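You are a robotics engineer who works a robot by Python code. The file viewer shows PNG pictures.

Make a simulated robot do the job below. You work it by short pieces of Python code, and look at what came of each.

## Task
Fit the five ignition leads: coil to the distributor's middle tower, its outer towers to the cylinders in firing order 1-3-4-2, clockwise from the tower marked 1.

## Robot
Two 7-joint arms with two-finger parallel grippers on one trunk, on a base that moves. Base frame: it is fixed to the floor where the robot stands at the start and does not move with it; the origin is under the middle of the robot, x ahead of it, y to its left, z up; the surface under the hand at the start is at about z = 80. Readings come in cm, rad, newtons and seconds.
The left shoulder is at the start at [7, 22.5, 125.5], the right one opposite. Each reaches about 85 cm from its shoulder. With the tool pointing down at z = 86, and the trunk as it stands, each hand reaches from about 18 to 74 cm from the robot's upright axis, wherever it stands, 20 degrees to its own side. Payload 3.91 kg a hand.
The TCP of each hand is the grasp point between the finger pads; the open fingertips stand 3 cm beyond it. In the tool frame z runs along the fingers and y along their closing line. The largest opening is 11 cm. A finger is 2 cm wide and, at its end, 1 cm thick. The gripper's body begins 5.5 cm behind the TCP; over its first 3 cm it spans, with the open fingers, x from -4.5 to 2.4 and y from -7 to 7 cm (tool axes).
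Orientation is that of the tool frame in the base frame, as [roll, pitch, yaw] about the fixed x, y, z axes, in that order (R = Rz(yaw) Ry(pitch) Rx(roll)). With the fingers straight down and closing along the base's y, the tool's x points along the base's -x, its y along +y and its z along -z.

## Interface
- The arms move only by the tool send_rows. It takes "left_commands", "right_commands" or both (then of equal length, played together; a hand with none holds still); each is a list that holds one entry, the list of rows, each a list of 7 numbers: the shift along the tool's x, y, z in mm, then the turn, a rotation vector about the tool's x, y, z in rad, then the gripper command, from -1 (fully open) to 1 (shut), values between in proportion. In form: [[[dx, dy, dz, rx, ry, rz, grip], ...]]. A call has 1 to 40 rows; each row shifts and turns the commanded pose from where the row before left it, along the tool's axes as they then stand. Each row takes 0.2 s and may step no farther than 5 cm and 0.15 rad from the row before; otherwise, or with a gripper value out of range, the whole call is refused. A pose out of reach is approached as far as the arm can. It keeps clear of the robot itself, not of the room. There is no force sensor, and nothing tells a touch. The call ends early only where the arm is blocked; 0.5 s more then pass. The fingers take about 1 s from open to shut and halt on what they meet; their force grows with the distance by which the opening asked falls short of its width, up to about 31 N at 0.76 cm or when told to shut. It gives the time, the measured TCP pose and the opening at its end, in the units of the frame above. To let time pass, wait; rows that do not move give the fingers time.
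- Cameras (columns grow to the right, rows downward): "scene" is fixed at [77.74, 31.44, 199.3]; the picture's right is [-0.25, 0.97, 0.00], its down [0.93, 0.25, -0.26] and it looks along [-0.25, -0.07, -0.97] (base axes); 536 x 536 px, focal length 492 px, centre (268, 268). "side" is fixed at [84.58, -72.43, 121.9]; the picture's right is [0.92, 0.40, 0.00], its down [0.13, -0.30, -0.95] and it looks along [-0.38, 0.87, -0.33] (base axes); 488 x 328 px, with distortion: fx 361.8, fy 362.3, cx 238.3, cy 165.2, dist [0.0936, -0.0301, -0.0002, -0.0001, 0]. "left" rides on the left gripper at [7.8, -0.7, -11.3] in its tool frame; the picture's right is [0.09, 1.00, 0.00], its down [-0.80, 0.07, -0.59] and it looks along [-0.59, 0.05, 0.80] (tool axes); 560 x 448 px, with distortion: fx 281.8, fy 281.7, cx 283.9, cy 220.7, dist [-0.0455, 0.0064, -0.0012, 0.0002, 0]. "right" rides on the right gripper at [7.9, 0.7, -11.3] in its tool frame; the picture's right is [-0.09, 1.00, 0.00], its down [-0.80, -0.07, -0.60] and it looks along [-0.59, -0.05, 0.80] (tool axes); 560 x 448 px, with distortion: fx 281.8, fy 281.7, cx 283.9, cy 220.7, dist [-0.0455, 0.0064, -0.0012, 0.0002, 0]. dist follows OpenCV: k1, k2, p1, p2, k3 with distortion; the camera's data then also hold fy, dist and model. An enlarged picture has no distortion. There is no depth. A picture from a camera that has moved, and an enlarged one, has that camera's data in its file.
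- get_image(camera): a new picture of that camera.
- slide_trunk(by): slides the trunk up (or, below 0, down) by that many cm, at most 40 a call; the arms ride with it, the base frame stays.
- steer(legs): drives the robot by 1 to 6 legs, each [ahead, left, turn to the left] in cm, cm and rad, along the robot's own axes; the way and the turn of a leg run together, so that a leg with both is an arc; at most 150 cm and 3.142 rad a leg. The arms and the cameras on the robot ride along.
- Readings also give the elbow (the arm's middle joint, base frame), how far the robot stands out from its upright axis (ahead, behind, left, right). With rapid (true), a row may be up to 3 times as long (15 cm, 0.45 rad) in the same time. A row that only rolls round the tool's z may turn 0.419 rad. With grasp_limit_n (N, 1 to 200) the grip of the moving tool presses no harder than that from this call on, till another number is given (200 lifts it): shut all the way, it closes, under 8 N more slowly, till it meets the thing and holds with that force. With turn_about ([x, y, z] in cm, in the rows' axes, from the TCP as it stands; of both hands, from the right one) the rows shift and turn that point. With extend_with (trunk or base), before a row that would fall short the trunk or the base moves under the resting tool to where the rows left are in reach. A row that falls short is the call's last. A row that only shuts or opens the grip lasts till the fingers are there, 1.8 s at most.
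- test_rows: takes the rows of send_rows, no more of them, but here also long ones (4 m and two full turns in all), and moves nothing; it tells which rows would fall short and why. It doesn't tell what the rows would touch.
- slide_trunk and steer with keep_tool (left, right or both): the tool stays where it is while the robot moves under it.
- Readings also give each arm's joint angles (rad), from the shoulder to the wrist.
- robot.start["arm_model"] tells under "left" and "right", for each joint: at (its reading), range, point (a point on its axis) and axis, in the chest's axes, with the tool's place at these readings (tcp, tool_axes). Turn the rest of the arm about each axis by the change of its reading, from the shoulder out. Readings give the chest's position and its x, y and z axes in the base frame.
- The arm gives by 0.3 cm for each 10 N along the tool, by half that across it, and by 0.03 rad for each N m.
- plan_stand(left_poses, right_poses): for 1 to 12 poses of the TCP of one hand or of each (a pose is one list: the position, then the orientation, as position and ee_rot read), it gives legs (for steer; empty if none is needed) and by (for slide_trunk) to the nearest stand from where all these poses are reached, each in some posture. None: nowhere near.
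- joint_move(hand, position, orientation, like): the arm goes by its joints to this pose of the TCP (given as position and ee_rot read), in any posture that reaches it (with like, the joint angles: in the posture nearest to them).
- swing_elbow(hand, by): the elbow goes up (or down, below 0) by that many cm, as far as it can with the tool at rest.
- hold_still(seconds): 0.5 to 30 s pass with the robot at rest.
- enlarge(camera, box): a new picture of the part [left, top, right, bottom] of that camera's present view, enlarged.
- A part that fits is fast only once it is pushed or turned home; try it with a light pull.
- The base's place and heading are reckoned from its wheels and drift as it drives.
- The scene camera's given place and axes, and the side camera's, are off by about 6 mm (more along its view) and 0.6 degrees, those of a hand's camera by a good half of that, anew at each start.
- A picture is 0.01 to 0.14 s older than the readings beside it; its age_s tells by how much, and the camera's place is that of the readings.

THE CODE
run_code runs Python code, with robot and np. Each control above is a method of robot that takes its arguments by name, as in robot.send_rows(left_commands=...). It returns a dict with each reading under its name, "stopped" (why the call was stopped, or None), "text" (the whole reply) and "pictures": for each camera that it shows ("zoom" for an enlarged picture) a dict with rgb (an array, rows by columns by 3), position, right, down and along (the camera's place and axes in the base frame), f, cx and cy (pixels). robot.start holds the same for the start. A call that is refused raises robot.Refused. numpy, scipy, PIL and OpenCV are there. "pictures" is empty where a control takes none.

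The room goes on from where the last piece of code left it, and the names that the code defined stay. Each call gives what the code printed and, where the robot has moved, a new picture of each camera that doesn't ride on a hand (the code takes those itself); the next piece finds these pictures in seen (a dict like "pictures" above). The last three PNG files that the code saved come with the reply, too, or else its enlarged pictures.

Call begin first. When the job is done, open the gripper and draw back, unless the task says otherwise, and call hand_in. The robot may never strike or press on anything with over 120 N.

Request:
begin()

```text
The code runs in /workdir/runs/start0.
time_s: 0.0
left_position: [33.8, 38.6, 111.78]
left_ee_rot: [-3.141, -0.001, 3.14]
left_opening: 11.02
left_joint angles: [0.199, 2.211, -0.082, 2.227, -1.264, 0.576, 2.227]
left_elbow: [5.51, 46.44, 143.13]
right_position: [30.69, 0.83, 108.08]
right_ee_rot: [-3.14, -0.001, 3.14]
right_opening: 11.0
right_joint angles: [1.95, 0.25, -1.555, 2.136, -1.461, 0.365, -2.803]
right_elbow: [34.31, -27.87, 136.55]
trunk travel left (down, up): [-75.0, 19.0]
robot x, y, heading: [-0.13, -0.04, -0.0]
stands out: [42.2, 26.5, 54.9, 33.9]
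chest position: [0.34, 0.06, 125.5]
chest axes: [[1.0, 0.0, -0.0029], [0.0, 1.0, -0.0016], [0.0029, 0.0016, 1.0]]
at 0 s; pictures: scene, side
```

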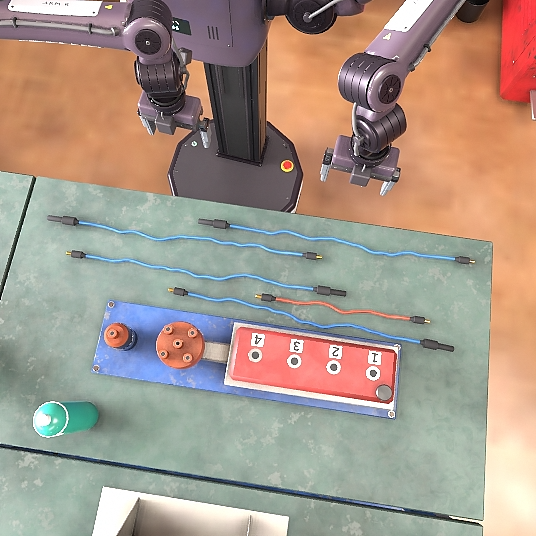

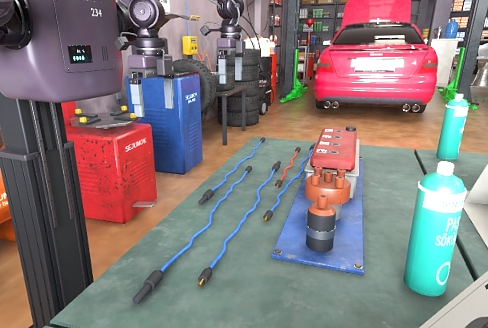

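```python
import time, json
print({k:v for k,v in robot.start.items() if k not in('pictures','text')})
from PIL import Image
def save(p,name):
    Image.fromarray(p['rgb']).save(name)
r=robot.enlarge(camera='scene',box=[90,295,230,395]); save(r['pictures']['zoom'],'a.png'); print({k:v for k,v in r['pictures']['zoom'].items() if k!='rgb'}, r['pictures']['zoom']['rgb'].shape)
r=robot.enlarge(camera='scene',box=[220,280,460,420]); save(r['pictures']['zoom'],'b.png')
r=robot.enlarge(camera='side',box=[260,120,380,280]); save(r['pictures']['zoom'],'c.png')
```

```text
{'stopped': None, 'time_s': 0.0, 'left_position': [33.8, 38.6, 111.78], 'left_ee_rot': [-3.141, -0.001, 3.14], 'left_opening': 11.02, 'left_joint angles': [0.199, 2.211, -0.082, 2.227, -1.264, 0.576, 2.227], 'left_elbow': [5.51, 46.44, 143.13], 'right_position': [30.69, 0.83, 108.08], 'right_ee_rot': [-3.14, -0.001, 3.14], 'right_opening': 11.0, 'right_joint angles': [1.95, 0.25, -1.555, 2.136, -1.461, 0.365, -2.803], 'right_elbow': [34.31, -27.87, 136.55], 'trunk travel left (down, up)': [-75.0, 19.0], 'robot x, y, heading': [-0.13, -0.04, -0.0], 'stands out': [42.2, 26.5, 54.9, 33.9], 'chest position': [0.34, 0.06, 125.5], 'chest axes': [[1.0, 0.0, -0.0029], [0.0, 1.0, -0.0016], [0.0029, 0.0016, 1.0]], 'arm_model': {'left': {'at': [0.19862, 2.21133, -0.08116, 2.22721, -1.26292, 0.57561, 2.22739], 'range': [[-1.15192, 2.96706], [-0.40143, 2.56563], [-2.56563, 2.56563], [0.03491, 2.51327], [-1.46608, 1.46608], [-2.00713, 2.00713], [-3.00197, 3.00197]], 'point': [[6.63, 15.3, 0.06], [6.63, 22.3, 0.08], [5.55, 29.5, 5.36], [5.02, 46.42, 17.95], [30.46, 34.91, 11.91], [32.98, 38.15, 5.64], [33.01, 38.16, 0.14]], 'axis': [[0.0, -1.0, -0.0016], [0.9798, -0.0003, 0.2001], [0.1196, -0.8008, -0.5869], [0.0805, 0.597, -0.7982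], [-0.5091, -0.6638, -0.5478], [-0.7922, 0.6102, -0.0032], [-0.0051, -0.0014, 1.0]], 'slides': [False, False, False, False, False, False, False], 'tcp': [33.08, 38.18, -13.36], 'tool_axes': [[-1.0, -0.0003, -0.0051], [-0.0003, 1.0, 0.0014], [0.0051, 0.0014, -1.0]]}, 'right': {'at': [1.94971, 0.24906, -1.55526, 2.13593, -1.46049, 0.36547, -2.80213], 'range': [[-1.15192, 2.96706], [-0.40143, 2.56563], [-2.56563, 2.56563], [0.03491, 2.51327], [-1.46608, 1.46608], [-2.00713, 2.00713], [-3.00197, 3.00197]], 'point': [[6.63, -15.7, 0.01], [6.63, -22.7, 0.0], [14.72, -24.93, 3.25], [34.06, -28.18, 11.04], [27.45, -0.47, 8.86], [30.01, 0.44, 1.87], [30.04, 0.45, -3.63]], 'axis': [[0.0, -1.0, -0.0016], [0.3727, 0.0015, -0.9279], [0.8993, -0.2471, 0.3608], [-0.3762, -0.0166, 0.9264], [0.8789, 0.3102, 0.3625], [-0.333, 0.9429, 0.0005], [0.005, 0.0023, -1.0]], 'slides': [False, False, False, False, False, False, False], 'tcp': [30.11, 0.48, -17.13], 'tool_axes': [[-1.0, -0.0001, -0.005], [-0.0001, 1.0, 0.0023], [0.005, 0.0023, -1.0]]}}}
{'position': array([ 77.74,  31.44, 199.3 ]), 'right': array([-0.2543,  0.9671,  0.    ]), 'down': array([ 0.9336,  0.2455, -0.2609]), 'along': array([-0.2523, -0.0663, -0.9654]), 'f': 1883.8, 'cx': 681.5, 'cy': -26.8, 'age_s': 0.099} (536, 536, 3)
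at 0 s; pictures: a.png, b.png, c.png
```

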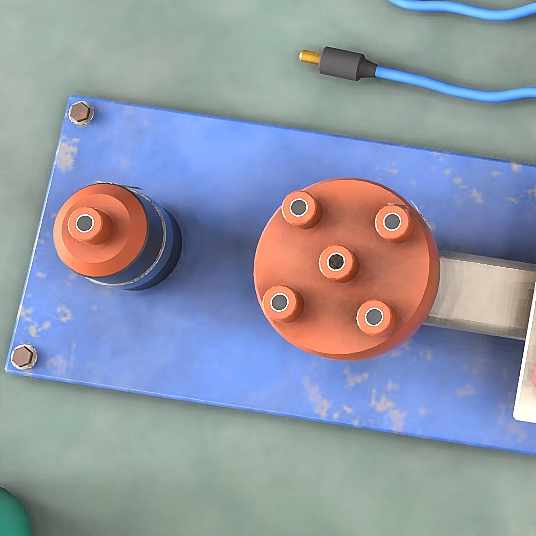

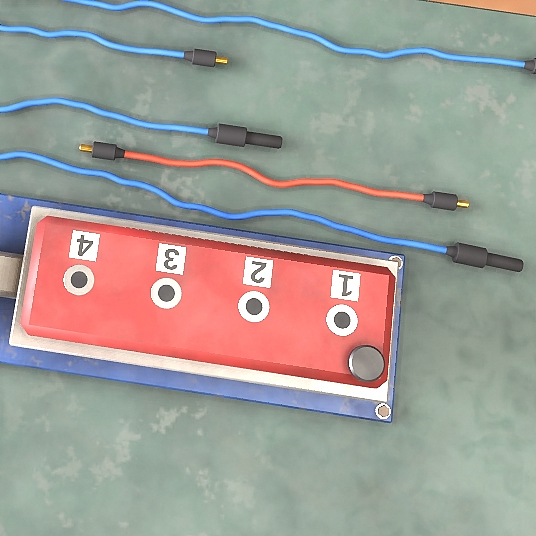

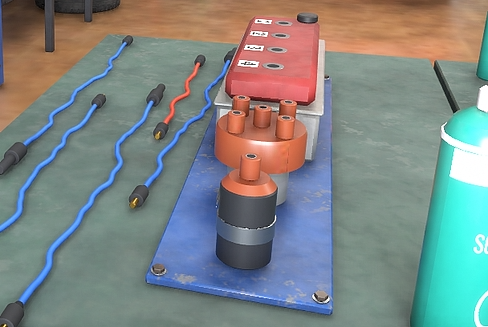

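```python
import cv2
from scipy.spatial.transform import Rotation as Rot
for c in ['left','right']:
    r=robot.get_image(camera=c); p=r['pictures'][c]; save(p,c+'.png'); print({k:v for k,v in p.items() if k!='rgb'})
print(r.keys()); print(r['text'])
r=robot.enlarge(camera='scene',box=[140,305,230,395]); save(r['pictures']['zoom'],'a.png')
print(robot.start['pictures']['side'].keys())
```

```text
{'position': array([ 25.94,  37.72, 123.17]), 'right': array([-0.0885,  0.9961, -0.0014]), 'down': array([0.8015, 0.0721, 0.5938]), 'along': array([ 0.5915,  0.0514, -0.8047]), 'f': 281.8, 'cx': 283.9, 'cy': 220.7, 'fy': 281.7, 'dist': array([-0.0455,  0.0064, -0.0012,  0.0002,  0.    ]), 'model': 'radial', 'age_s': 0.105}
{'position': array([ 22.92,   1.64, 119.54]), 'right': array([ 0.0863,  0.9962, -0.0014]), 'down': array([ 0.8018, -0.0686,  0.5935]), 'along': array([ 0.5912, -0.0524, -0.8048]), 'f': 281.8, 'cx': 283.9, 'cy': 220.7, 'fy': 281.7, 'dist': array([-0.0455,  0.0064, -0.0012,  0.0002,  0.    ]), 'model': 'radial', 'age_s': 0.117}
dict_keys(['stopped', 'text', 'taken', 'pictures'])
taken
dict_keys(['position', 'right', 'down', 'along', 'f', 'cx', 'cy', 'fy', 'dist', 'model', 'age_s', 'rgb'])
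at 0 s; pictures: left.png, right.png, a.png
```

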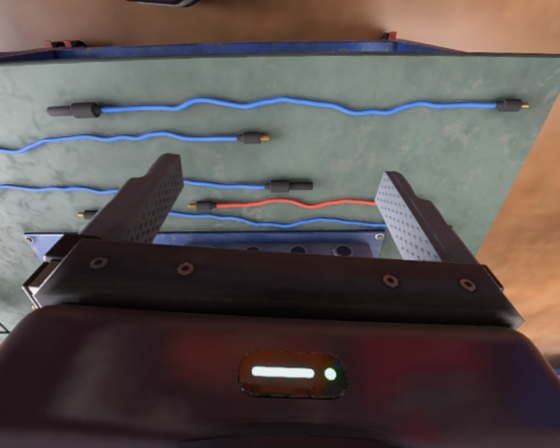

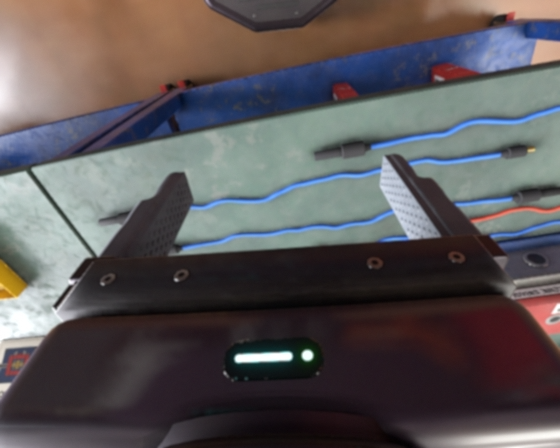

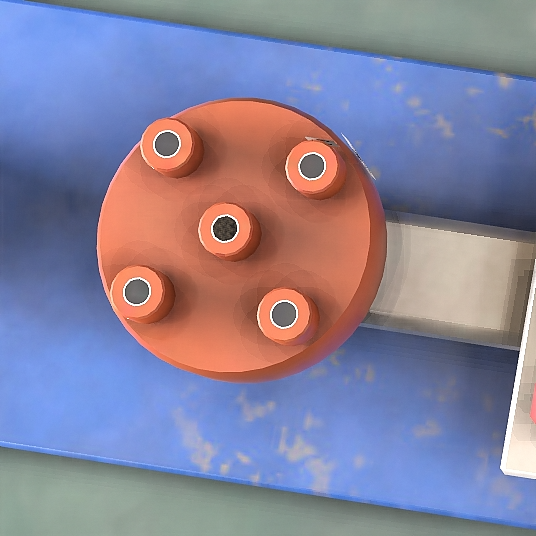

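```python
def ray(p,uv):
    u,v=uv
    if 'dist' in p and p['dist'] is not None:
        K=np.array([[p['f'],0,p['cx']],[0,p.get('fy',p['f']),p['cy']],[0,0,1]])
        x,y=cv2.undistortPoints(np.array([[[u,v]]],float),K,np.array(p['dist'],float))[0,0]
    else:
        x=(u-p['cx'])/p['f']; y=(v-p['cy'])/p.get('fy',p['f'])
    d=x*np.array(p['right'])+y*np.array(p['down'])+np.array(p['along'])
    return np.array(p['position'],float), d/np.linalg.norm(d)
def onz(p,uv,z):
    o,d=ray(p,uv); return o+d*(z-o[2])/d[2]
def proj(p,X):
    X=np.array(X,float)-p['position']
    c=np.array([X@p['right'],X@p['down'],X@p['along']])
    if 'dist' in p and p['dist'] is not None:
        K=np.array([[p['f'],0,p['cx']],[0,p.get('fy',p['f']),p['cy']],[0,0,1]])
        return cv2.projectPoints(c[None],np.zeros(3),np.zeros(3),K,np.array(p['dist'],float))[0][0,0]
    return np.array([p['cx']+p['f']*c[0]/c[2],p['cy']+p.get('fy',p['f'])*c[1]/c[2]])
def tri(obs):
    A=np.zeros((3,3));b=np.zeros(3);rs=[]
    for p,uv in obs:
        o,d=ray(p,uv);M=np.eye(3)-np.outer(d,d);A+=M;b+=M@o;rs.append((o,M))
    X=np.linalg.solve(A,b)
    return X,[round(float(np.linalg.norm(M@(X-o))),2) for o,M in rs]
np.set_printoptions(precision=2,suppress=True,linewidth=150)
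def zoom(cam,box,name=None):
    p=robot.enlarge(camera=cam,box=box)['pictures']['zoom']
    if name: save(p,name)
    return p
A=zoom('scene',[90,295,230,395]);B=zoom('scene',[220,280,460,420]);C=zoom('side',[260,120,380,280])
for n,a,c in [('coil',(84,223),(250,157)),('mid',(336,262),(263,107)),('t_a(-x,-y)',(298,207),(237,113)),('t_b(-x,+y)',(392,221),(242,98)),('t_c(+x,+y)',(374,317),(288,102)),('t_d(+x,-y)',(279,303),(286,118)),('bolt',(81,112),(158,268)),('bolt2',(24,356),(321,295))]:
    print(n,*tri([(A,a),(C,c)]))
for n,a,c in [('4',(79,280),(275,66)),('3',(166,293),(278,50)),('2',(254,306),(281,36)),('1',(342,319),(284,23))]:
    print(n,*tri([(B,a),(C,c)]))
S=robot.start['pictures']['scene']
for n,a in [('A',(47,218)),('A',(323,257)),('B',(198,221)),('B',(476,261)),('C',(66,253)),('C',(346,293)),('D',(167,290)),('D',(454,349)),('R',(256,297)),('R',(431,322))]:
    print(n,onz(S,a,81))
print(onz(S,(85,412),80),onz(S,(492,241),80),onz(S,(35,177),80))
```

```text
coil [73.05 -4.86 92.5 ] [0.42, 0.42]
mid [71.59  9.64 92.6 ] [0.49, 0.49]
t_a(-x,-y) [69.21  6.64 92.57] [0.53, 0.53]
t_b(-x,+y) [68.64 12.03 92.54] [0.56, 0.56]
t_c(+x,+y) [73.96 12.59 92.57] [0.48, 0.48]
t_d(+x,-y) [74.56  7.21 92.54] [0.47, 0.47]
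bolt [ 66.   -10.95  81.9 ] [0.48, 0.48]
bolt2 [81.21 -9.35 81.87] [0.45, 0.45]
4 [69.97 26.51 92.63] [0.67, 0.67]
3 [69.02 34.87 92.61] [0.65, 0.65]
2 [68.09 43.28 92.59] [0.67, 0.67]
1 [67.21 51.62 92.72] [0.71, 0.71]
A [ 48.39 -34.79  81.  ]
A [40.56 35.92 81.  ]
B [39.34  2.84 81.  ]
B [31.84 73.15 81.  ]
C [ 55.95 -26.74  81.  ]
C [48.1  43.47 81.  ]
D [58.57  0.7  81.  ]
D [54.89 71.3  81.  ]
R [54.69 22.34 81.  ]
R [49.88 64.89 81.  ]
[90.97 -9.12 80.  ] [25.14 76.66 80.  ] [ 38.13 -42.67  80.  ]
at 0 s; pictures: 008_zoom.png, 009_zoom.png, 010_zoom.png
```

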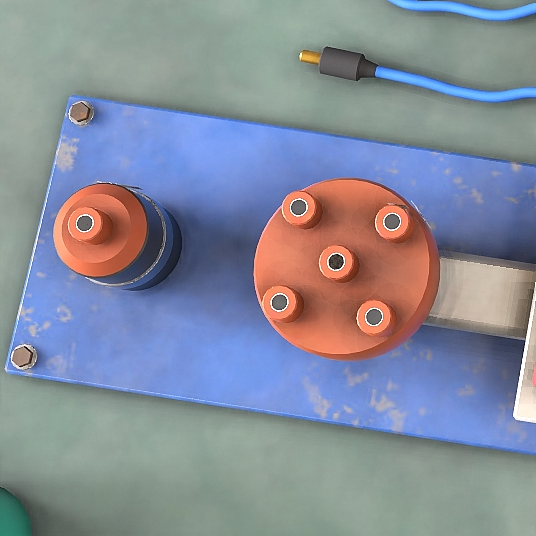

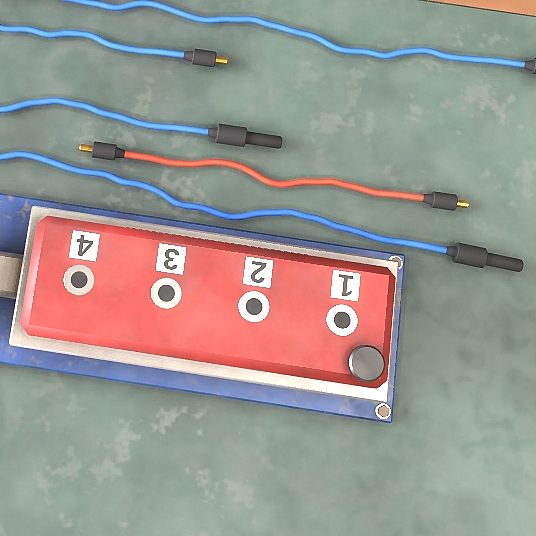

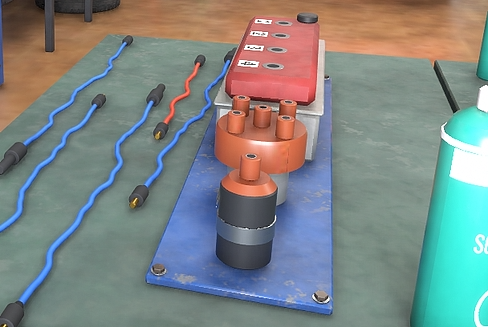

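```python
def montage(ps,name,cols=2):
    ims=[p['rgb'] if isinstance(p,dict) else p for p in ps]
    h=max(i.shape[0] for i in ims);w=max(i.shape[1] for i in ims)
    rows=(len(ims)+cols-1)//cols
    M=np.zeros((h*rows,w*cols,3),np.uint8)
    for k,i in enumerate(ims):
        M[(k//cols)*h:(k//cols)*h+i.shape[0],(k%cols)*w:(k%cols)*w+i.shape[1]]=i
    Image.fromarray(M).save(name)
z1=zoom('scene',[400,300,460,360]);z2=zoom('scene',[300,245,360,305])
z3=zoom('left',[180,120,330,240]);z4=zoom('side',[120,240,240,320])
montage([z1,z2,z3,z4],'a.png')
for z in (z1,z2,z3,z4): print(z['f'],z['rgb'].shape)
```

```text
4395.5 (536, 536, 3)
4395.5 (536, 536, 3)
1035.8 (445, 560, 3)
1490.9 (327, 488, 3)
at 0 s; pictures: a.png
```

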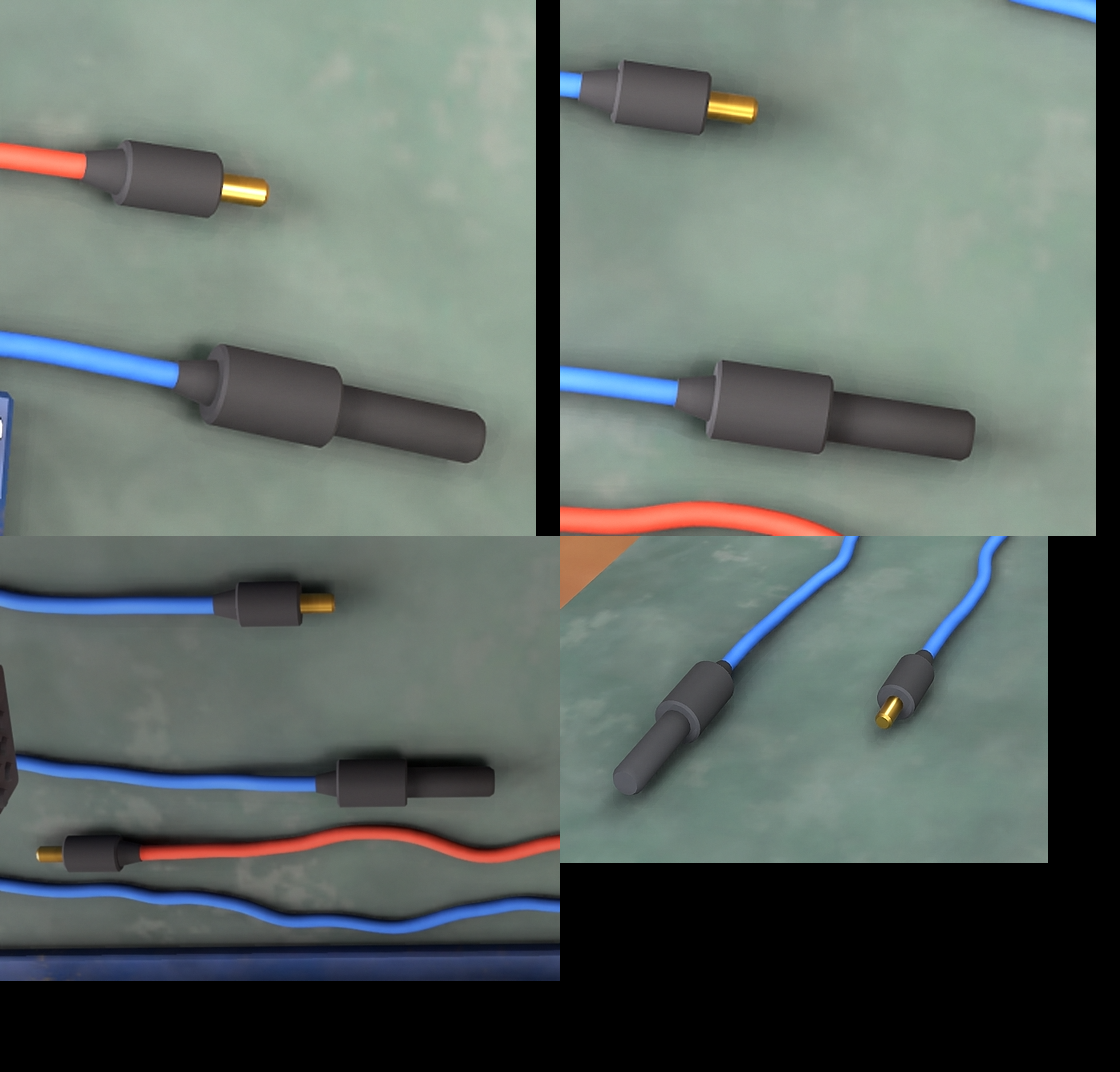

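```python
from scipy.optimize import least_squares
AM=robot.start['arm_model']
ST={k:v for k,v in robot.start.items() if k not in('pictures','text')}
GR={'left':-1.0,'right':-1.0}
def upd(r):
    for k,v in r.items():
        if k not in('pictures','text'): ST[k]=v
    if r.get('stopped'): print('STOPPED:',r['stopped'])
    return r
def pose(h):
    return np.array(ST[h+'_position'],float), Rot.from_euler('xyz',ST[h+'_ee_rot']).as_matrix()
def rv(v): return Rot.from_rotvec(v).as_matrix()
def fk(h,q,full=False):
    m=AM[h];R=np.eye(3);t=np.zeros(3);pts=[]
    for i in range(7):
        a=np.array(m['axis'][i]);a=a/np.linalg.norm(a);p=np.array(m['point'][i])
        pts.append(R@p+t)
        Ri=rv(a*(q[i]-m['at'][i]));ti=p-Ri@p
        t=R@ti+t;R=R@Ri
    P=R@np.array(m['tcp'])+t;Rt=R@np.array(m['tool_axes']).T
    return (P,Rt,pts) if full else (P,Rt)
def chest():
    return np.array(ST['chest position']),np.array(ST['chest axes']).T
def ik(h,P,R,q0=None,ch=None,n=12,margin=0.08,seed=0):
    c,Rc=ch if ch is not None else chest()
    Pl=Rc.T@(np.array(P)-c);Rl=Rc.T@R
    rg=np.array(AM[h]['range']);lo=rg[:,0]+margin;hi=rg[:,1]-margin;mid=(lo+hi)/2
    rng=np.random.default_rng(seed);out=[]
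    for k in range(n):
        s=np.clip(q0,lo+1e-3,hi-1e-3) if (k==0 and q0 is not None) else rng.uniform(lo,hi)
        def f(q):
            p,r=fk(h,q);return np.r_[(p-Pl),20*Rot.from_matrix(r@Rl.T).as_rotvec(),0.02*(q-s)]
        o=least_squares(f,s,bounds=(lo,hi),max_nfev=60)
        e=np.linalg.norm(o.fun[:6])
        if e<0.1:
            pts=fk(h,o.x,True)[2]
            out.append((o.x,Rc@pts[3]+c,float(np.min(np.minimum(o.x-rg[:,0],rg[:,1]-o.x)))))
    return out
def eul(R): return [float(x) for x in Rot.from_matrix(R).as_euler('xyz')]
def mkrows(P0,R0,P1,R1,grip,step=3.0,astep=0.12,n=None):
    w=Rot.from_matrix(R0.T@R1).as_rotvec();d=np.array(P1)-P0
    if n is None: n=max(1,int(np.ceil(np.linalg.norm(d)/step)),int(np.ceil(np.linalg.norm(w)/astep)))
    rows=[]
    for i in range(n):
        Ri=R0@rv(w*i/n)
        rows.append([float(x) for x in np.r_[Ri.T@d/n*10,w/n,grip]])
    return rows
def send(h,rows,**kw):
    r=None
    for i in range(0,len(rows),40):
        r=upd(robot.send_rows(**{h+'_commands':[rows[i:i+40]]},**kw))
        if r.get('stopped'): break
    return r
def test(h,rows):
    return robot.test_rows(**{h+'_commands':[rows]})['text']
def go(h,P=None,R=None,step=3.0,astep=0.12,quiet=False):
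    P0,R0=pose(h)
    P=P0 if P is None else np.array(P,float);R=R0 if R is None else R
    r=send(h,mkrows(P0,R0,P,R,GR[h],step,astep))
    p,rr=pose(h)
    if not quiet: print(h,'at',p,'err',p-P,'aerr %.3f'%np.linalg.norm(Rot.from_matrix(rr@R.T).as_rotvec()),'q',np.array(ST[h+'_joint angles']),'open',ST[h+'_opening'])
    return r
def toolR(az,el,camup=True):
    # tool z points to azimuth az (deg), el deg below the horizontal; camera (+x) on the upper side or lower side
    a=np.radians(az);e=np.radians(el)
    z=np.array([np.cos(a)*np.cos(e),np.sin(a)*np.cos(e),-np.sin(e)])
    x=np.array([np.cos(a)*np.sin(e),np.sin(a)*np.sin(e),np.cos(e)])
    if not camup: x=-x
    return np.c_[x,np.cross(z,x),z]
print(toolR(0,90,False),pose('left')[1])
t=time.time()
for h,P,R in [('left',[54.7,25,83],toolR(-84,45)),('right',[54.7,25,83],toolR(-84,45)),('right',[50,62,83],toolR(96,45)),('left',[50,62,83],toolR(96,45)),('left',[70,9.6,96.5],toolR(0,45,False)),('right',[70,9.6,96.5],toolR(0,45,False)),('left',[70,9.6,96.5],toolR(-45,45,False))]:
    print(h,P)
    for q,e,m in ik(h,P,R,n=8): print('   ',q,e,round(m,2))
print(time.time()-t)
```

```text
[[-1. -0.  0.]
 [-0.  1.  0.]
 [-0.  0. -1.]] [[-1.  0. -0.]
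 [ 0.  1. -0.]
 [ 0. -0. -1.]]
left [54.7, 25, 83]
    [ 1.02  0.82 -1.36  1.01 -1.02  0.57 -2.89] [ 25.79  42.94 114.31] 0.11
    [ 1.19  0.86 -1.72  1.1  -0.74  0.7  -2.67] [ 26.42  43.75 117.32] 0.33
right [54.7, 25, 83]
right [50, 62, 83]
left [50, 62, 83]
    [ 1.41  0.69 -2.42  0.79 -1.07 -0.21  0.43] [ 30.42  40.41 120.29] 0.15
    [ 1.48  0.12  2.49  1.04 -0.13  0.45  1.56] [ 36.3   27.26 121.14] 0.08
    [ 0.62  0.26  0.29  0.75  1.13 -0.76 -2.92] [ 25.35  30.52 103.18] 0.08
    [ 1.48  0.12  2.49  1.04 -0.13  0.45  1.56] [ 36.3   27.26 121.14] 0.08
    [ 0.41  0.59 -0.25  0.96  0.65 -1.32 -2.11] [ 18.77  38.55 103.11] 0.69
    [ 0.97  0.87 -1.25  0.77 -1.1  -0.93 -0.14] [ 24.47  44.11 114.37] 0.37
left [70, 9.6, 96.5]
    [ 1.39  0.45 -1.6   1.3  -0.78 -0.66  2.15] [ 34.39  33.55 120.4 ] 0.68
    [ 0.67  0.23 -0.59  1.37 -0.29 -1.13  0.88] [ 26.58  28.05 103.47] 0.63
right [70, 9.6, 96.5]
    [ 1.26 -0.14 -1.36  0.77 -0.72 -0.87  1.94] [ 35.16 -16.59 116.98] 0.26
    [ 0.96 -0.15 -0.96  0.9  -0.13 -1.12  1.08] [ 31.67 -16.42 109.54] 0.25
left [70, 9.6, 96.5]
    [ 1.7   0.5  -2.21  1.25 -0.25  0.2   1.78] [ 34.    35.27 127.91] 0.35
    [ 0.86  0.32 -0.47  1.08 -1.05 -0.51  0.69] [ 29.83  30.99 108.01] 0.42
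5.762138605117798
at 0 s; pictures: none, as the robot has not moved
```

```python
def shot(h,name=None):
    p=robot.get_image(camera=h)['pictures'][h]
    if name: save(p,name)
    return p
P0,R0=pose('right');rows=mkrows(P0,R0,np.array([56,9,104.]),toolR(0,60,False),-1);print(test('right',rows))
P0,R0=pose('left');rows=mkrows(P0,R0,np.array([54,38,106.]),toolR(0,60,False),-1);print(test('left',rows))
go('left',[54,38,106.],toolR(0,60,False))
r=go('right',[56,9,104.],toolR(0,60,False))
print(r['text'])
pr=shot('right');pl=shot('left');montage([pr,pl],'a.png')
```

```text
every row is in reach
every row is in reach
left at [ 53.99  38.08 106.07] err [-0.01  0.08  0.07] aerr 0.003 q [-0.42  2.15  0.2   1.94 -0.7   0.04  2.3 ] open 11.02
right at [ 55.82   9.05 103.93] err [-0.18  0.05 -0.07] aerr 0.006 q [ 2.17 -0.23 -2.23  1.46 -0.9   0.14 -3.  ] open 11.0
time_s: 5.2
left_position: [54.04, 38.06, 105.86]
left_ee_rot: [3.141, 0.524, -3.139]
left_opening: 11.02
left_joint angles: [-0.419, 2.147, 0.201, 1.939, -0.702, 0.045, 2.306]
left_elbow: [15.48, 47.44, 139.9]
right_position: [55.82, 9.05, 103.93]
right_ee_rot: [-3.136, 0.524, -3.136]
right_opening: 11.0
right_joint angles: [2.173, -0.23, -2.232, 1.459, -0.902, 0.141, -3.002]
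right_elbow: [31.39, -14.23, 140.57]
right joints allow a turn about the tool's z of: [6.283, 0.0]
trunk travel left (down, up): [-75.0, 19.0]
robot x, y, heading: [-0.13, -0.04, -0.0]
stands out: [58.2, 26.5, 55.7, 28.8]
chest position: [0.51, 0.42, 125.42]
chest axes: [[1.0, 0.0, -0.004], [0.0, 1.0, -0.0024], [0.004, 0.0024, 1.0]]
at 5 s; pictures: scene, side, a.png
```

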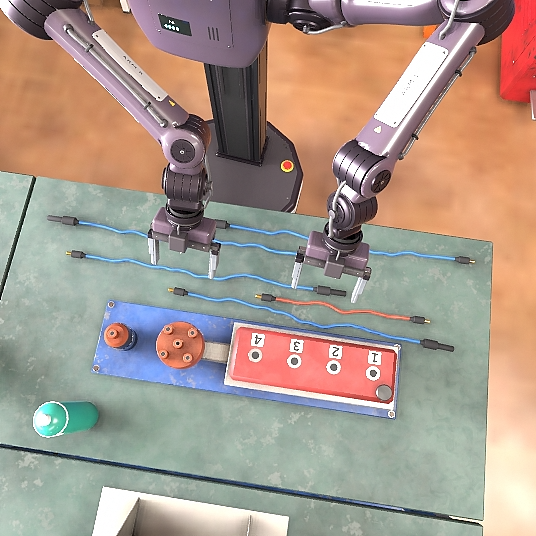

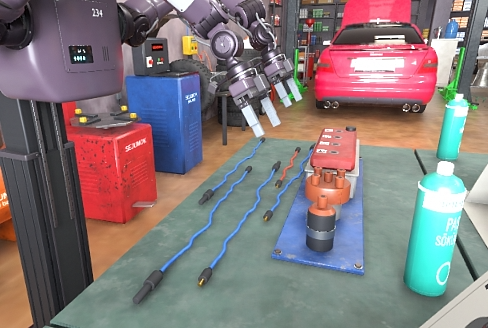

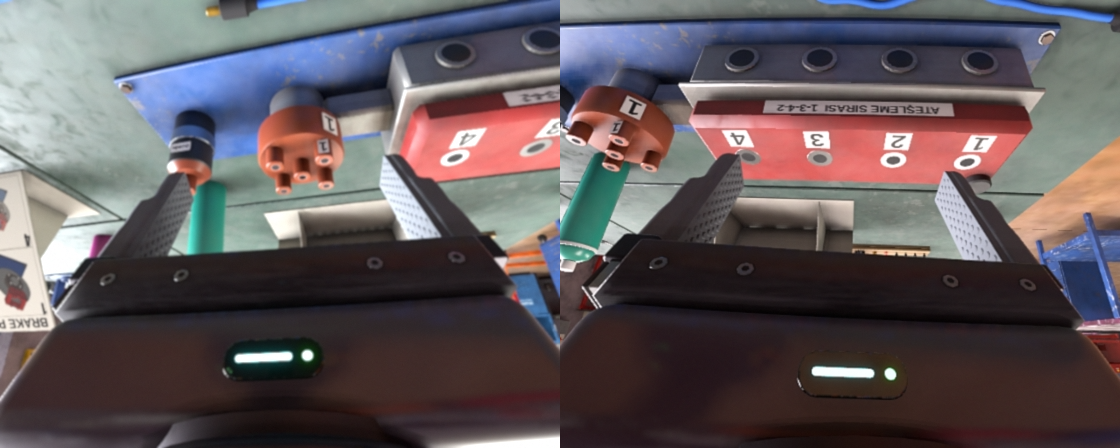

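```python
z1=zoom('right',[245,105,355,205]);z2=zoom('left',[5,80,125,180]);z3=zoom('left',[220,115,360,185]);z4=zoom('right',[140,100,240,200])
montage([z1,z2,z3,z4],'a.png')
for z in (z1,z2,z3,z4): print(z['f'],z['rgb'].shape,z['position'],z['along'])
print(pr['position'],pr['along'])
```

```text
1241.4 (445, 560, 3) [ 43.44   9.82 110.04] [ 0.91 -0.05 -0.4 ]
1180.8 (445, 560, 3) [ 41.5   37.33 111.8 ] [ 0.91  0.06 -0.4 ]
1117.9 (445, 560, 3) [ 41.5   37.33 111.8 ] [ 0.91  0.06 -0.4 ]
1228.6 (445, 560, 3) [ 43.44   9.82 110.04] [ 0.91 -0.05 -0.4 ]
[ 43.44   9.82 110.04] [ 0.91 -0.05 -0.4 ]
at 5 s; pictures: a.png
```

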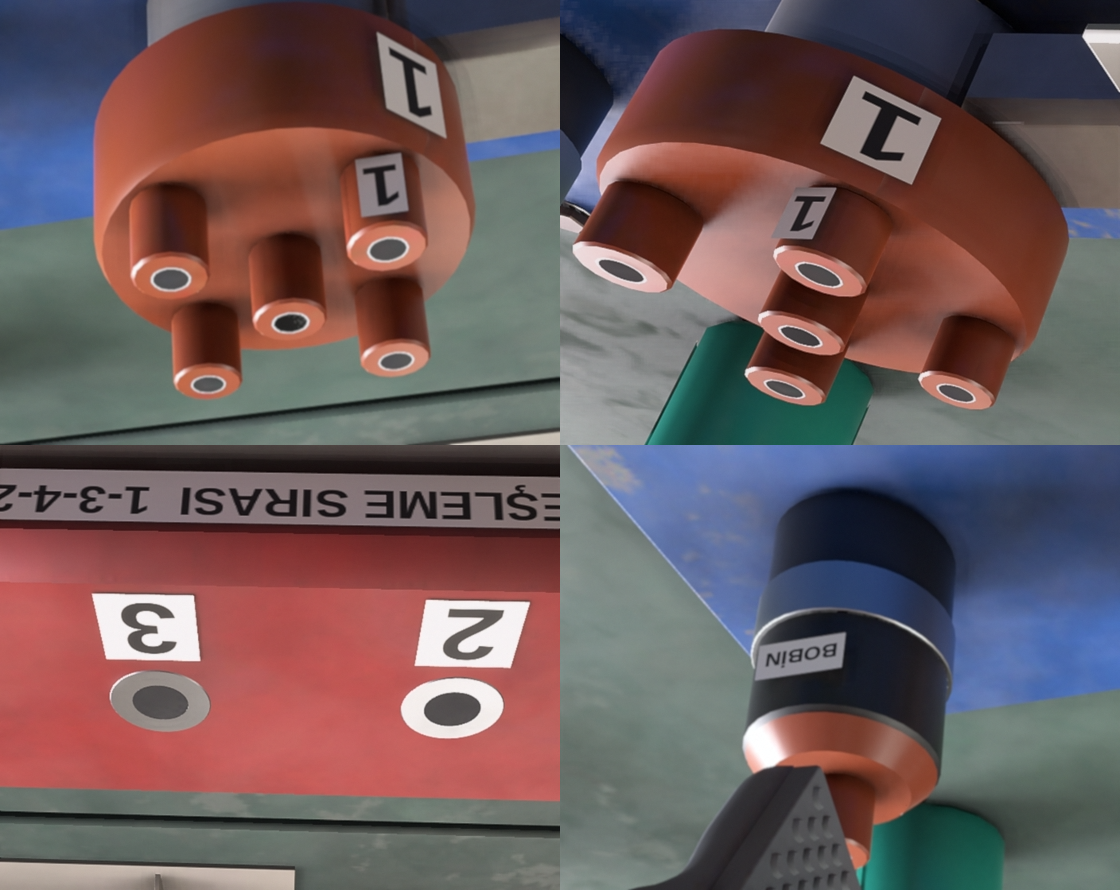

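```python
SOCK={'coil':[73.05,-4.86,92.5],'mid':[71.59,9.64,92.55],'t2':[69.21,6.64,92.55],'t1':[68.64,12.03,92.55],'t3':[73.96,12.59,92.55],'t4':[74.56,7.21,92.55],
'c4':[69.97,26.51,92.6],'c3':[69.02,34.87,92.6],'c2':[68.09,43.28,92.6],'c1':[67.21,51.62,92.6]}
SOCK={k:np.array(v) for k,v in SOCK.items()}
RAD={k:(0.8 if k[0]=='c' and k!='coil' else 0.45) for k in SOCK}
CAL={c:np.zeros(6) for c in ['scene','side','left','right']}
def fix(p,cam,cal=None):
    c=CAL[cam] if cal is None else cal
    M=np.c_[p['right'],p['down'],p['along']]
    U,_,Vt=np.linalg.svd(M);M=U@Vt
    q=dict(p);q['position']=np.array(p['position'])+M@c[:3];M2=M@rv(c[3:])
    q['right'],q['down'],q['along']=M2.T;q['raw']={k:p[k] for k in('position','right','down','along')};q['cam']=cam
    return q
def cshot(cam,name=None): return fix(shot(cam,name),cam)
def czoom(cam,box,name=None): return fix(zoom(cam,[float(b) for b in box],name),cam)
def projN(p,X):
    X=np.array(X,float)-p['position']
    c=np.stack([X@p['right'],X@p['down'],X@p['along']],-1)
    x=c[...,0]/c[...,2];y=c[...,1]/c[...,2]
    if p.get('dist') is not None:
        k1,k2,p1,p2,k3=p['dist'];r2=x*x+y*y;g=1+k1*r2+k2*r2*r2+k3*r2**3
        x,y=x*g+2*p1*x*y+p2*(r2+2*x*x),y*g+p1*(r2+2*y*y)+2*p2*x*y
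    return np.stack([p['cx']+p['f']*x,p['cy']+p.get('fy',p['f'])*y],-1)
def zoomat(cam,X,half,p=None,name=None):
    p=p or cshot(cam);H,W=p['rgb'].shape[:2]
    u,v=projN(p,X);d=(np.array(X)-p['position'])@p['along']
    if d<1 or not(5<u<W-5 and 5<v<H-5): return None
    s=max(half*p['f']/d,min(H,W)/14)
    return czoom(cam,[max(0,u-s),max(0,v-s),min(W,u+s),min(H,v+s)],name)
def rect(z,X,half=2.0,res=0.02):
    n=int(half/res);g=np.arange(-n,n+1)*res
    G=np.stack([X[0]-g[:,None]+0*g[None],X[1]-g[None]+0*g[:,None],X[2]+np.zeros((2*n+1,2*n+1))],-1)
    uv=projN(z,G).astype(np.float32)
    return cv2.remap(z['rgb'],uv[...,0],uv[...,1],cv2.INTER_LINEAR),G
from scipy.ndimage import map_coordinates
def disc(z,X,r0,search=1.2):
    res=0.02;im,G=rect(z,X,search+r0*1.5+0.1,res);g=im[...,0].astype(np.float32)*0.6+im[...,1]*0.2+im[...,2]*0.2
    g=np.log(g+15).astype(np.float32)
    m=int(r0*1.45/res);yy,xx=np.mgrid[-m:m+1,-m:m+1];rr=np.hypot(xx,yy)*res
    T=np.where(rr<r0*0.93,-1.0,0)/np.sum(rr<r0*0.93);ring=(rr>r0*1.05)&(rr<r0*1.4);T=T+ring/ring.sum()
    sc=cv2.matchTemplate(g,T.astype(np.float32),cv2.TM_CCORR);j,i=np.unravel_index(sc.argmax(),sc.shape);c=np.array([j+m,i+m],float)
    g=im.astype(float).mean(2)
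    for it in range(2):
        an=np.linspace(0,2*np.pi,72,endpoint=False);rs=np.arange(r0*0.65,r0*1.3,0.005)/res
        pr_=map_coordinates(g,[c[0]+np.outer(np.cos(an),rs),c[1]+np.outer(np.sin(an),rs)],order=1)
        from scipy.ndimage import gaussian_filter1d
        k=gaussian_filter1d(pr_,4,axis=1,order=1).argmax(1);pts=c+rs[k][:,None]*np.c_[np.cos(an),np.sin(an)]
        o=least_squares(lambda x:np.hypot(*(pts-x[:2]).T)-x[2],[*c,r0/res],loss='soft_l1',f_scale=1);c=o.x[:2]
    Xc=G[0,0]-np.array([c[0],c[1],0])*res
    im=im.copy();cv2.circle(im,(int(round(c[1])),int(round(c[0]))),int(o.x[2]),(0,255,0),1)
    return Xc,o.x[2]*res,float(np.sqrt(np.mean(o.fun**2))*res),float(sc.max()),im
OBS=[];VIEW=[0]
def collect(cam,names=None,search=1.2,store=True):
    p=cshot(cam);ims=[];VIEW[0]+=1;out={}
    for k in names or SOCK:
        X=SOCK[k];u,v=projN(p,X)
        if cam in('left','right') and v>245: continue
        z=zoomat(cam,X,3,p)
        if z is None: continue
        Xc,r_,e,sc,im=disc(z,X,RAD[k],search)
        ok=abs(r_/RAD[k]-1)<0.15 and e<0.035 and sc>0.3
        print(cam,k,Xc,'d',Xc-X,'r %.3f e %.3f sc %.2f'%(r_,e,sc),'' if ok else 'BAD')
        ims.append(cv2.resize(im,(140,140)))
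        if ok:
            d=Xc-z['position'];xy=np.array([d@z['right'],d@z['down']])/(d@z['along']);out[k]=Xc
            if store: OBS.append((cam,k,z['raw'],xy,VIEW[0]))
    return ims
ims=[]
for c in ['scene','side','left','right']: ims+=collect(c)
montage(ims,'a.png',8)
```

```text
scene coil [72.62 -4.91 92.5 ] d [-0.43 -0.05  0.  ] r 0.436 e 0.004 sc 0.63 
scene mid [71.07  9.53 92.55] d [-0.52 -0.11  0.  ] r 0.433 e 0.006 sc 1.02 
scene t2 [68.68  6.56 92.55] d [-0.53 -0.08  0.  ] r 0.436 e 0.003 sc 0.63 
scene t1 [68.11 11.92 92.55] d [-0.53 -0.11  0.  ] r 0.438 e 0.004 sc 0.62 
scene t3 [73.46 12.51 92.55] d [-0.5  -0.08  0.  ] r 0.437 e 0.005 sc 0.60 
scene t4 [74.04  7.14 92.55] d [-0.52 -0.07  0.  ] r 0.436 e 0.004 sc 0.61 
scene c4 [69.27 26.41 92.6 ] d [-0.7 -0.1  0. ] r 0.810 e 0.004 sc 0.79 
scene c3 [68.36 34.81 92.6 ] d [-0.66 -0.06  0.  ] r 0.809 e 0.004 sc 0.75 
scene c2 [67.46 43.21 92.6 ] d [-0.63 -0.07  0.  ] r 0.804 e 0.003 sc 0.78 
scene c1 [66.56 51.59 92.6 ] d [-0.65 -0.03  0.  ] r 0.801 e 0.004 sc 0.83 
side coil [73.51 -4.61 92.5 ] d [0.46 0.25 0.  ] r 0.429 e 0.015 sc 0.64 
side mid [72.06  9.71 92.55] d [0.47 0.07 0.  ] r 0.428 e 0.016 sc 1.01 
side t2 [69.67  6.74 92.55] d [0.46 0.1  0.  ] r 0.420 e 0.022 sc 0.61 
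side t1 [69.12 12.12 92.55] d [0.48 0.09 0.  ] r 0.424 e 0.022 sc 0.62 
side t3 [74.45 12.69 92.55] d [0.49 0.1  0.  ] r 0.428 e 0.013 sc 0.64 
side t4 [75.    7.31 92.55] d [0.44 0.1  0.  ] r 0.432 e 0.014 sc 0.64 
side c4 [70.35 26.55 92.6 ] d [0.38 0.04 0.  ] r 0.818 e 0.019 sc 0.64 
side c3 [69.49 35.04 92.6 ] d [0.47 0.17 0.  ] r 0.824 e 0.026 sc 0.55 
side c2 [68.63 43.55 92.6 ] d [0.54 0.27 0.  ] r 0.829 e 0.036 sc 0.56 BAD
side c1 [67.78 51.99 92.6 ] d [0.57 0.37 0.  ] r 0.816 e 0.038 sc 0.55 BAD
left mid [70.94 10.83 92.55] d [-0.65  1.19  0.  ] r 0.429 e 0.006 sc 0.85 
left t2 [68.57  7.91 92.55] d [-0.64  1.27  0.  ] r 0.433 e 0.003 sc 0.91 
left t1 [68.   13.24 92.55] d [-0.64  1.21  0.  ] r 0.436 e 0.004 sc 0.73 
left t3 [73.33 13.74 92.55] d [-0.63  1.15  0.  ] r 0.433 e 0.004 sc 0.70 
left t4 [73.88  8.43 92.55] d [-0.68  1.22  0.  ] r 0.432 e 0.005 sc 0.70 
left c4 [69.32 25.79 92.6 ] d [-0.65 -0.72  0.  ] r 0.820 e 0.125 sc 0.47 BAD
left c3 [68.25 35.86 92.6 ] d [-0.77  0.99  0.  ] r 0.801 e 0.005 sc 0.53 
left c2 [67.38 44.14 92.6 ] d [-0.71  0.86  0.  ] r 0.798 e 0.003 sc 1.05 
left c1 [66.52 52.4  92.6 ] d [-0.69  0.78  0.  ] r 0.797 e 0.003 sc 1.05 
right coil [73.64 -3.6  92.5 ] d [0.59 1.26 0.  ] r 0.434 e 0.081 sc 0.16 BAD
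right mid [71.17 10.67 92.55] d [-0.42  1.03  0.  ] r 0.417 e 0.005 sc 1.07 
right t2 [68.81  7.77 92.55] d [-0.4   1.13  0.  ] r 0.425 e 0.004 sc 0.58 
right t1 [68.25 13.02 92.55] d [-0.39  0.99  0.  ] r 0.427 e 0.003 sc 0.67 
right t3 [73.52 13.57 92.55] d [-0.44  0.98  0.  ] r 0.423 e 0.005 sc 0.66 
right t4 [74.09  8.31 92.55] d [-0.47  1.1   0.  ] r 0.422 e 0.005 sc 0.55 
right c4 [69.35 27.13 92.6 ] d [-0.62  0.62  0.  ] r 0.790 e 0.003 sc 1.08 
right c3 [68.49 35.34 92.6 ] d [-0.53  0.47  0.  ] r 0.793 e 0.004 sc 0.66
at 5 s; pictures: a.png
```

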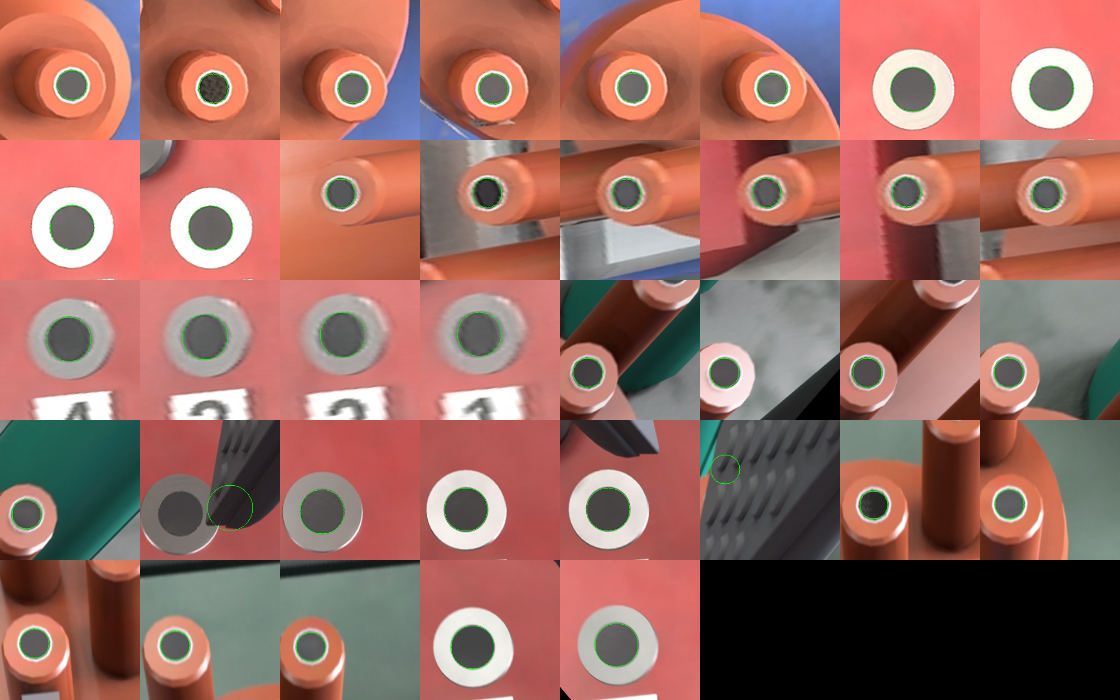

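```python
for k in SOCK: SOCK[k]+=np.array([-0.5,0.9,0])
import io,contextlib
def qcollect(cam,**kw):
    s=io.StringIO()
    with contextlib.redirect_stdout(s): ims=collect(cam,**kw)
    L=s.getvalue().strip().split('\n');print(cam,'good',[l.split()[1] for l in L if l and 'BAD' not in l],'bad',[l.split()[1] for l in L if 'BAD' in l])
    return ims
def safego(h,P,R,**kw):
    P0,R0=pose(h);t=test(h,mkrows(P0,R0,np.array(P,float),R,GR[h]))
    if 'every row is in reach' not in t: print('NOT RUN:',t);return False
    go(h,P,R,**kw);return True
for P,R in [([66,40,105],toolR(0,80,False)),([67,40,105],toolR(-35,70,False)),([64,42,104],toolR(25,65,False)),([61,38,101],toolR(0,48,False))]:
    if safego('left',P,R): qcollect('left')
for q,e,m in ik('right',[60,2,104],toolR(20,65,False),n=14): print('   ',q,e,round(m,2))
shot('left','a.png');
```

```text
left at [ 65.53  39.78 105.15] err [-0.47 -0.22  0.15] aerr 0.009 q [-1.13  2.55  0.73  0.96 -1.09  0.55  1.99] open 11.02
left good ['t3', 'c4', 'c3', 'c2', 'c1'] bad []
left at [ 67.11  39.92 105.18] err [ 0.11 -0.08  0.18] aerr 0.003 q [-1.1   2.46  0.66  1.   -0.81  0.7   1.48] open 11.02
left good ['t2', 't1', 'c4', 'c3', 'c2'] bad ['coil', 'mid', 't3', 't4']
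left at [ 63.84  42.09 103.91] err [-0.16  0.09 -0.09] aerr 0.007 q [-1.03  2.31  0.78  1.36 -0.99  0.07  2.52] open 11.02
left good ['c4', 'c3', 'c2', 'c1'] bad []
left at [ 60.96  37.9  101.01] err [-0.04 -0.1   0.01] aerr 0.006 q [-0.91  2.03  0.57  1.77 -0.52 -0.21  2.13] open 11.02
left good ['t3', 'c4', 'c3', 'c2', 'c1'] bad []
    [ 1.87  0.2  -1.91  1.41 -1.06 -0.01  2.47] [ 35.88 -26.34 133.56] 0.41
    [ 0.64 -0.19 -0.51  1.52  0.42 -1.75 -0.19] [ 25.96 -15.75 102.89] 0.21
    [ 1.51  0.23 -1.38  1.32 -1.39 -0.39  2.23] [ 36.84 -27.19 123.99] 0.08
at 14 s; pictures: scene, side, a.png
```

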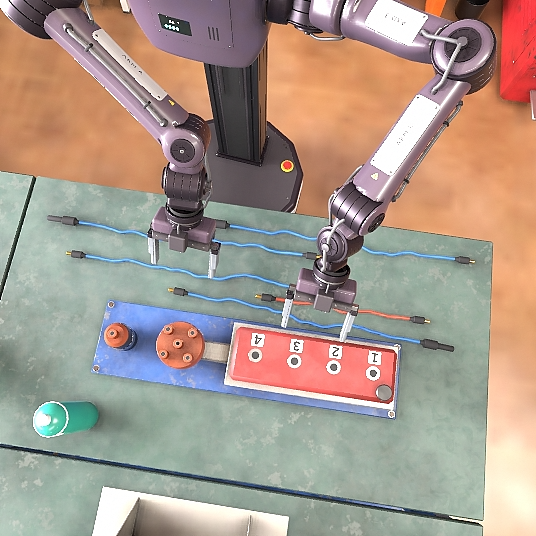

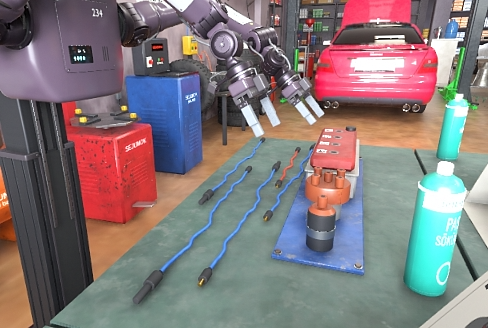

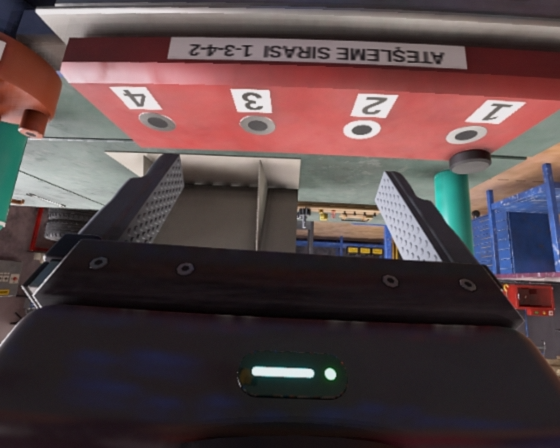

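```python
def jmove(h,P,R,like=None):
    kw={} if like is None else {'like':[float(x) for x in like]}
    r=upd(robot.joint_move(hand=h,position=[float(x) for x in P],orientation=eul(R),**kw))
    p,rr=pose(h);print(h,'at',p,'err',p-P,'aerr %.3f'%np.linalg.norm(Rot.from_matrix(rr@R.T).as_rotvec()),'q',np.array(ST[h+'_joint angles']),'elbow',ST[h+'_elbow'])
    return r
go('left',[52,46,108],toolR(0,55,False))
go('right',[52,0,112])
jmove('right',np.array([55,-2,112.]),toolR(20,60,False),[1.87,0.2,-1.91,1.41,-1.06,-0.01,2.47])
for P,R in [([62,0,104],toolR(20,60,False)),([67,3,104],toolR(15,78,False)),([67,10,103],toolR(50,65,False)),([63,4,100],toolR(10,48,False)),([66,16,104],toolR(30,65,False))]:
    if safego('right',P,R): qcollect('right')
shot('right','a.png');
```

```text
left at [ 51.82  46.18 108.36] err [-0.18  0.18  0.36] aerr 0.005 q [-0.39  1.56  0.56  1.85 -1.14 -0.13  1.81] open 11.02
right at [ 52.18  -0.01 112.22] err [ 0.18 -0.01  0.22] aerr 0.003 q [ 2.45  0.09 -2.2   1.84 -0.92  0.19 -3.01] open 11.0
right at [ 55.    -1.94 111.95] err [ 0.    0.06 -0.05] aerr 0.004 q [ 1.98  0.45 -1.74  1.77 -1.21 -0.08  2.57] elbow [32.77, -33.81, 136.47]
right at [ 61.98  -0.22 103.92] err [-0.02 -0.22 -0.08] aerr 0.006 q [ 1.81  0.3  -1.85  1.46 -1.03 -0.13  2.39] open 11.0
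right good ['coil', 't2', 't1', 't3', 't4', 'c4', 'c3'] bad ['mid']
right at [ 67.14   3.12 104.09] err [0.14 0.12 0.09] aerr 0.007 q [ 1.82 -0.29 -2.32  0.56 -1.09  0.68  2.32] open 11.0
right good ['coil', 'mid', 't2', 't1', 't3', 't4', 'c4'] bad []
right at [ 66.72  10.03 102.96] err [-0.28  0.03 -0.04] aerr 0.004 q [ 1.82 -0.14 -2.17  0.83 -0.75  0.49  1.96] open 11.0
right good ['mid', 't2', 't1', 't3', 't4', 'c4'] bad ['c3', 'c2', 'c1']
right at [ 63.21   3.9  100.1 ] err [ 0.21 -0.1   0.1 ] aerr 0.006 q [ 1.77  0.13 -2.01  1.44 -0.87 -0.42  2.68] open 11.0
right good ['coil', 't2', 't1', 't3', 't4', 'c4'] bad ['mid']
NOT RUN: right hand would fall short: row 5 (row 5: the arm can't take that pose from this posture; short by 0.8 cm and 0.035 rad; no clear posture reaches the last pose from here; it does with the base 10.0 cm ahead and 0.0 to the left; it does with the tool turned by [0.244, -0.07, 0.07] rad about the base axes; with extend_with the robot looks for a place from which the rows are in reach)
at 32 s; pictures: scene, side, a.png
```

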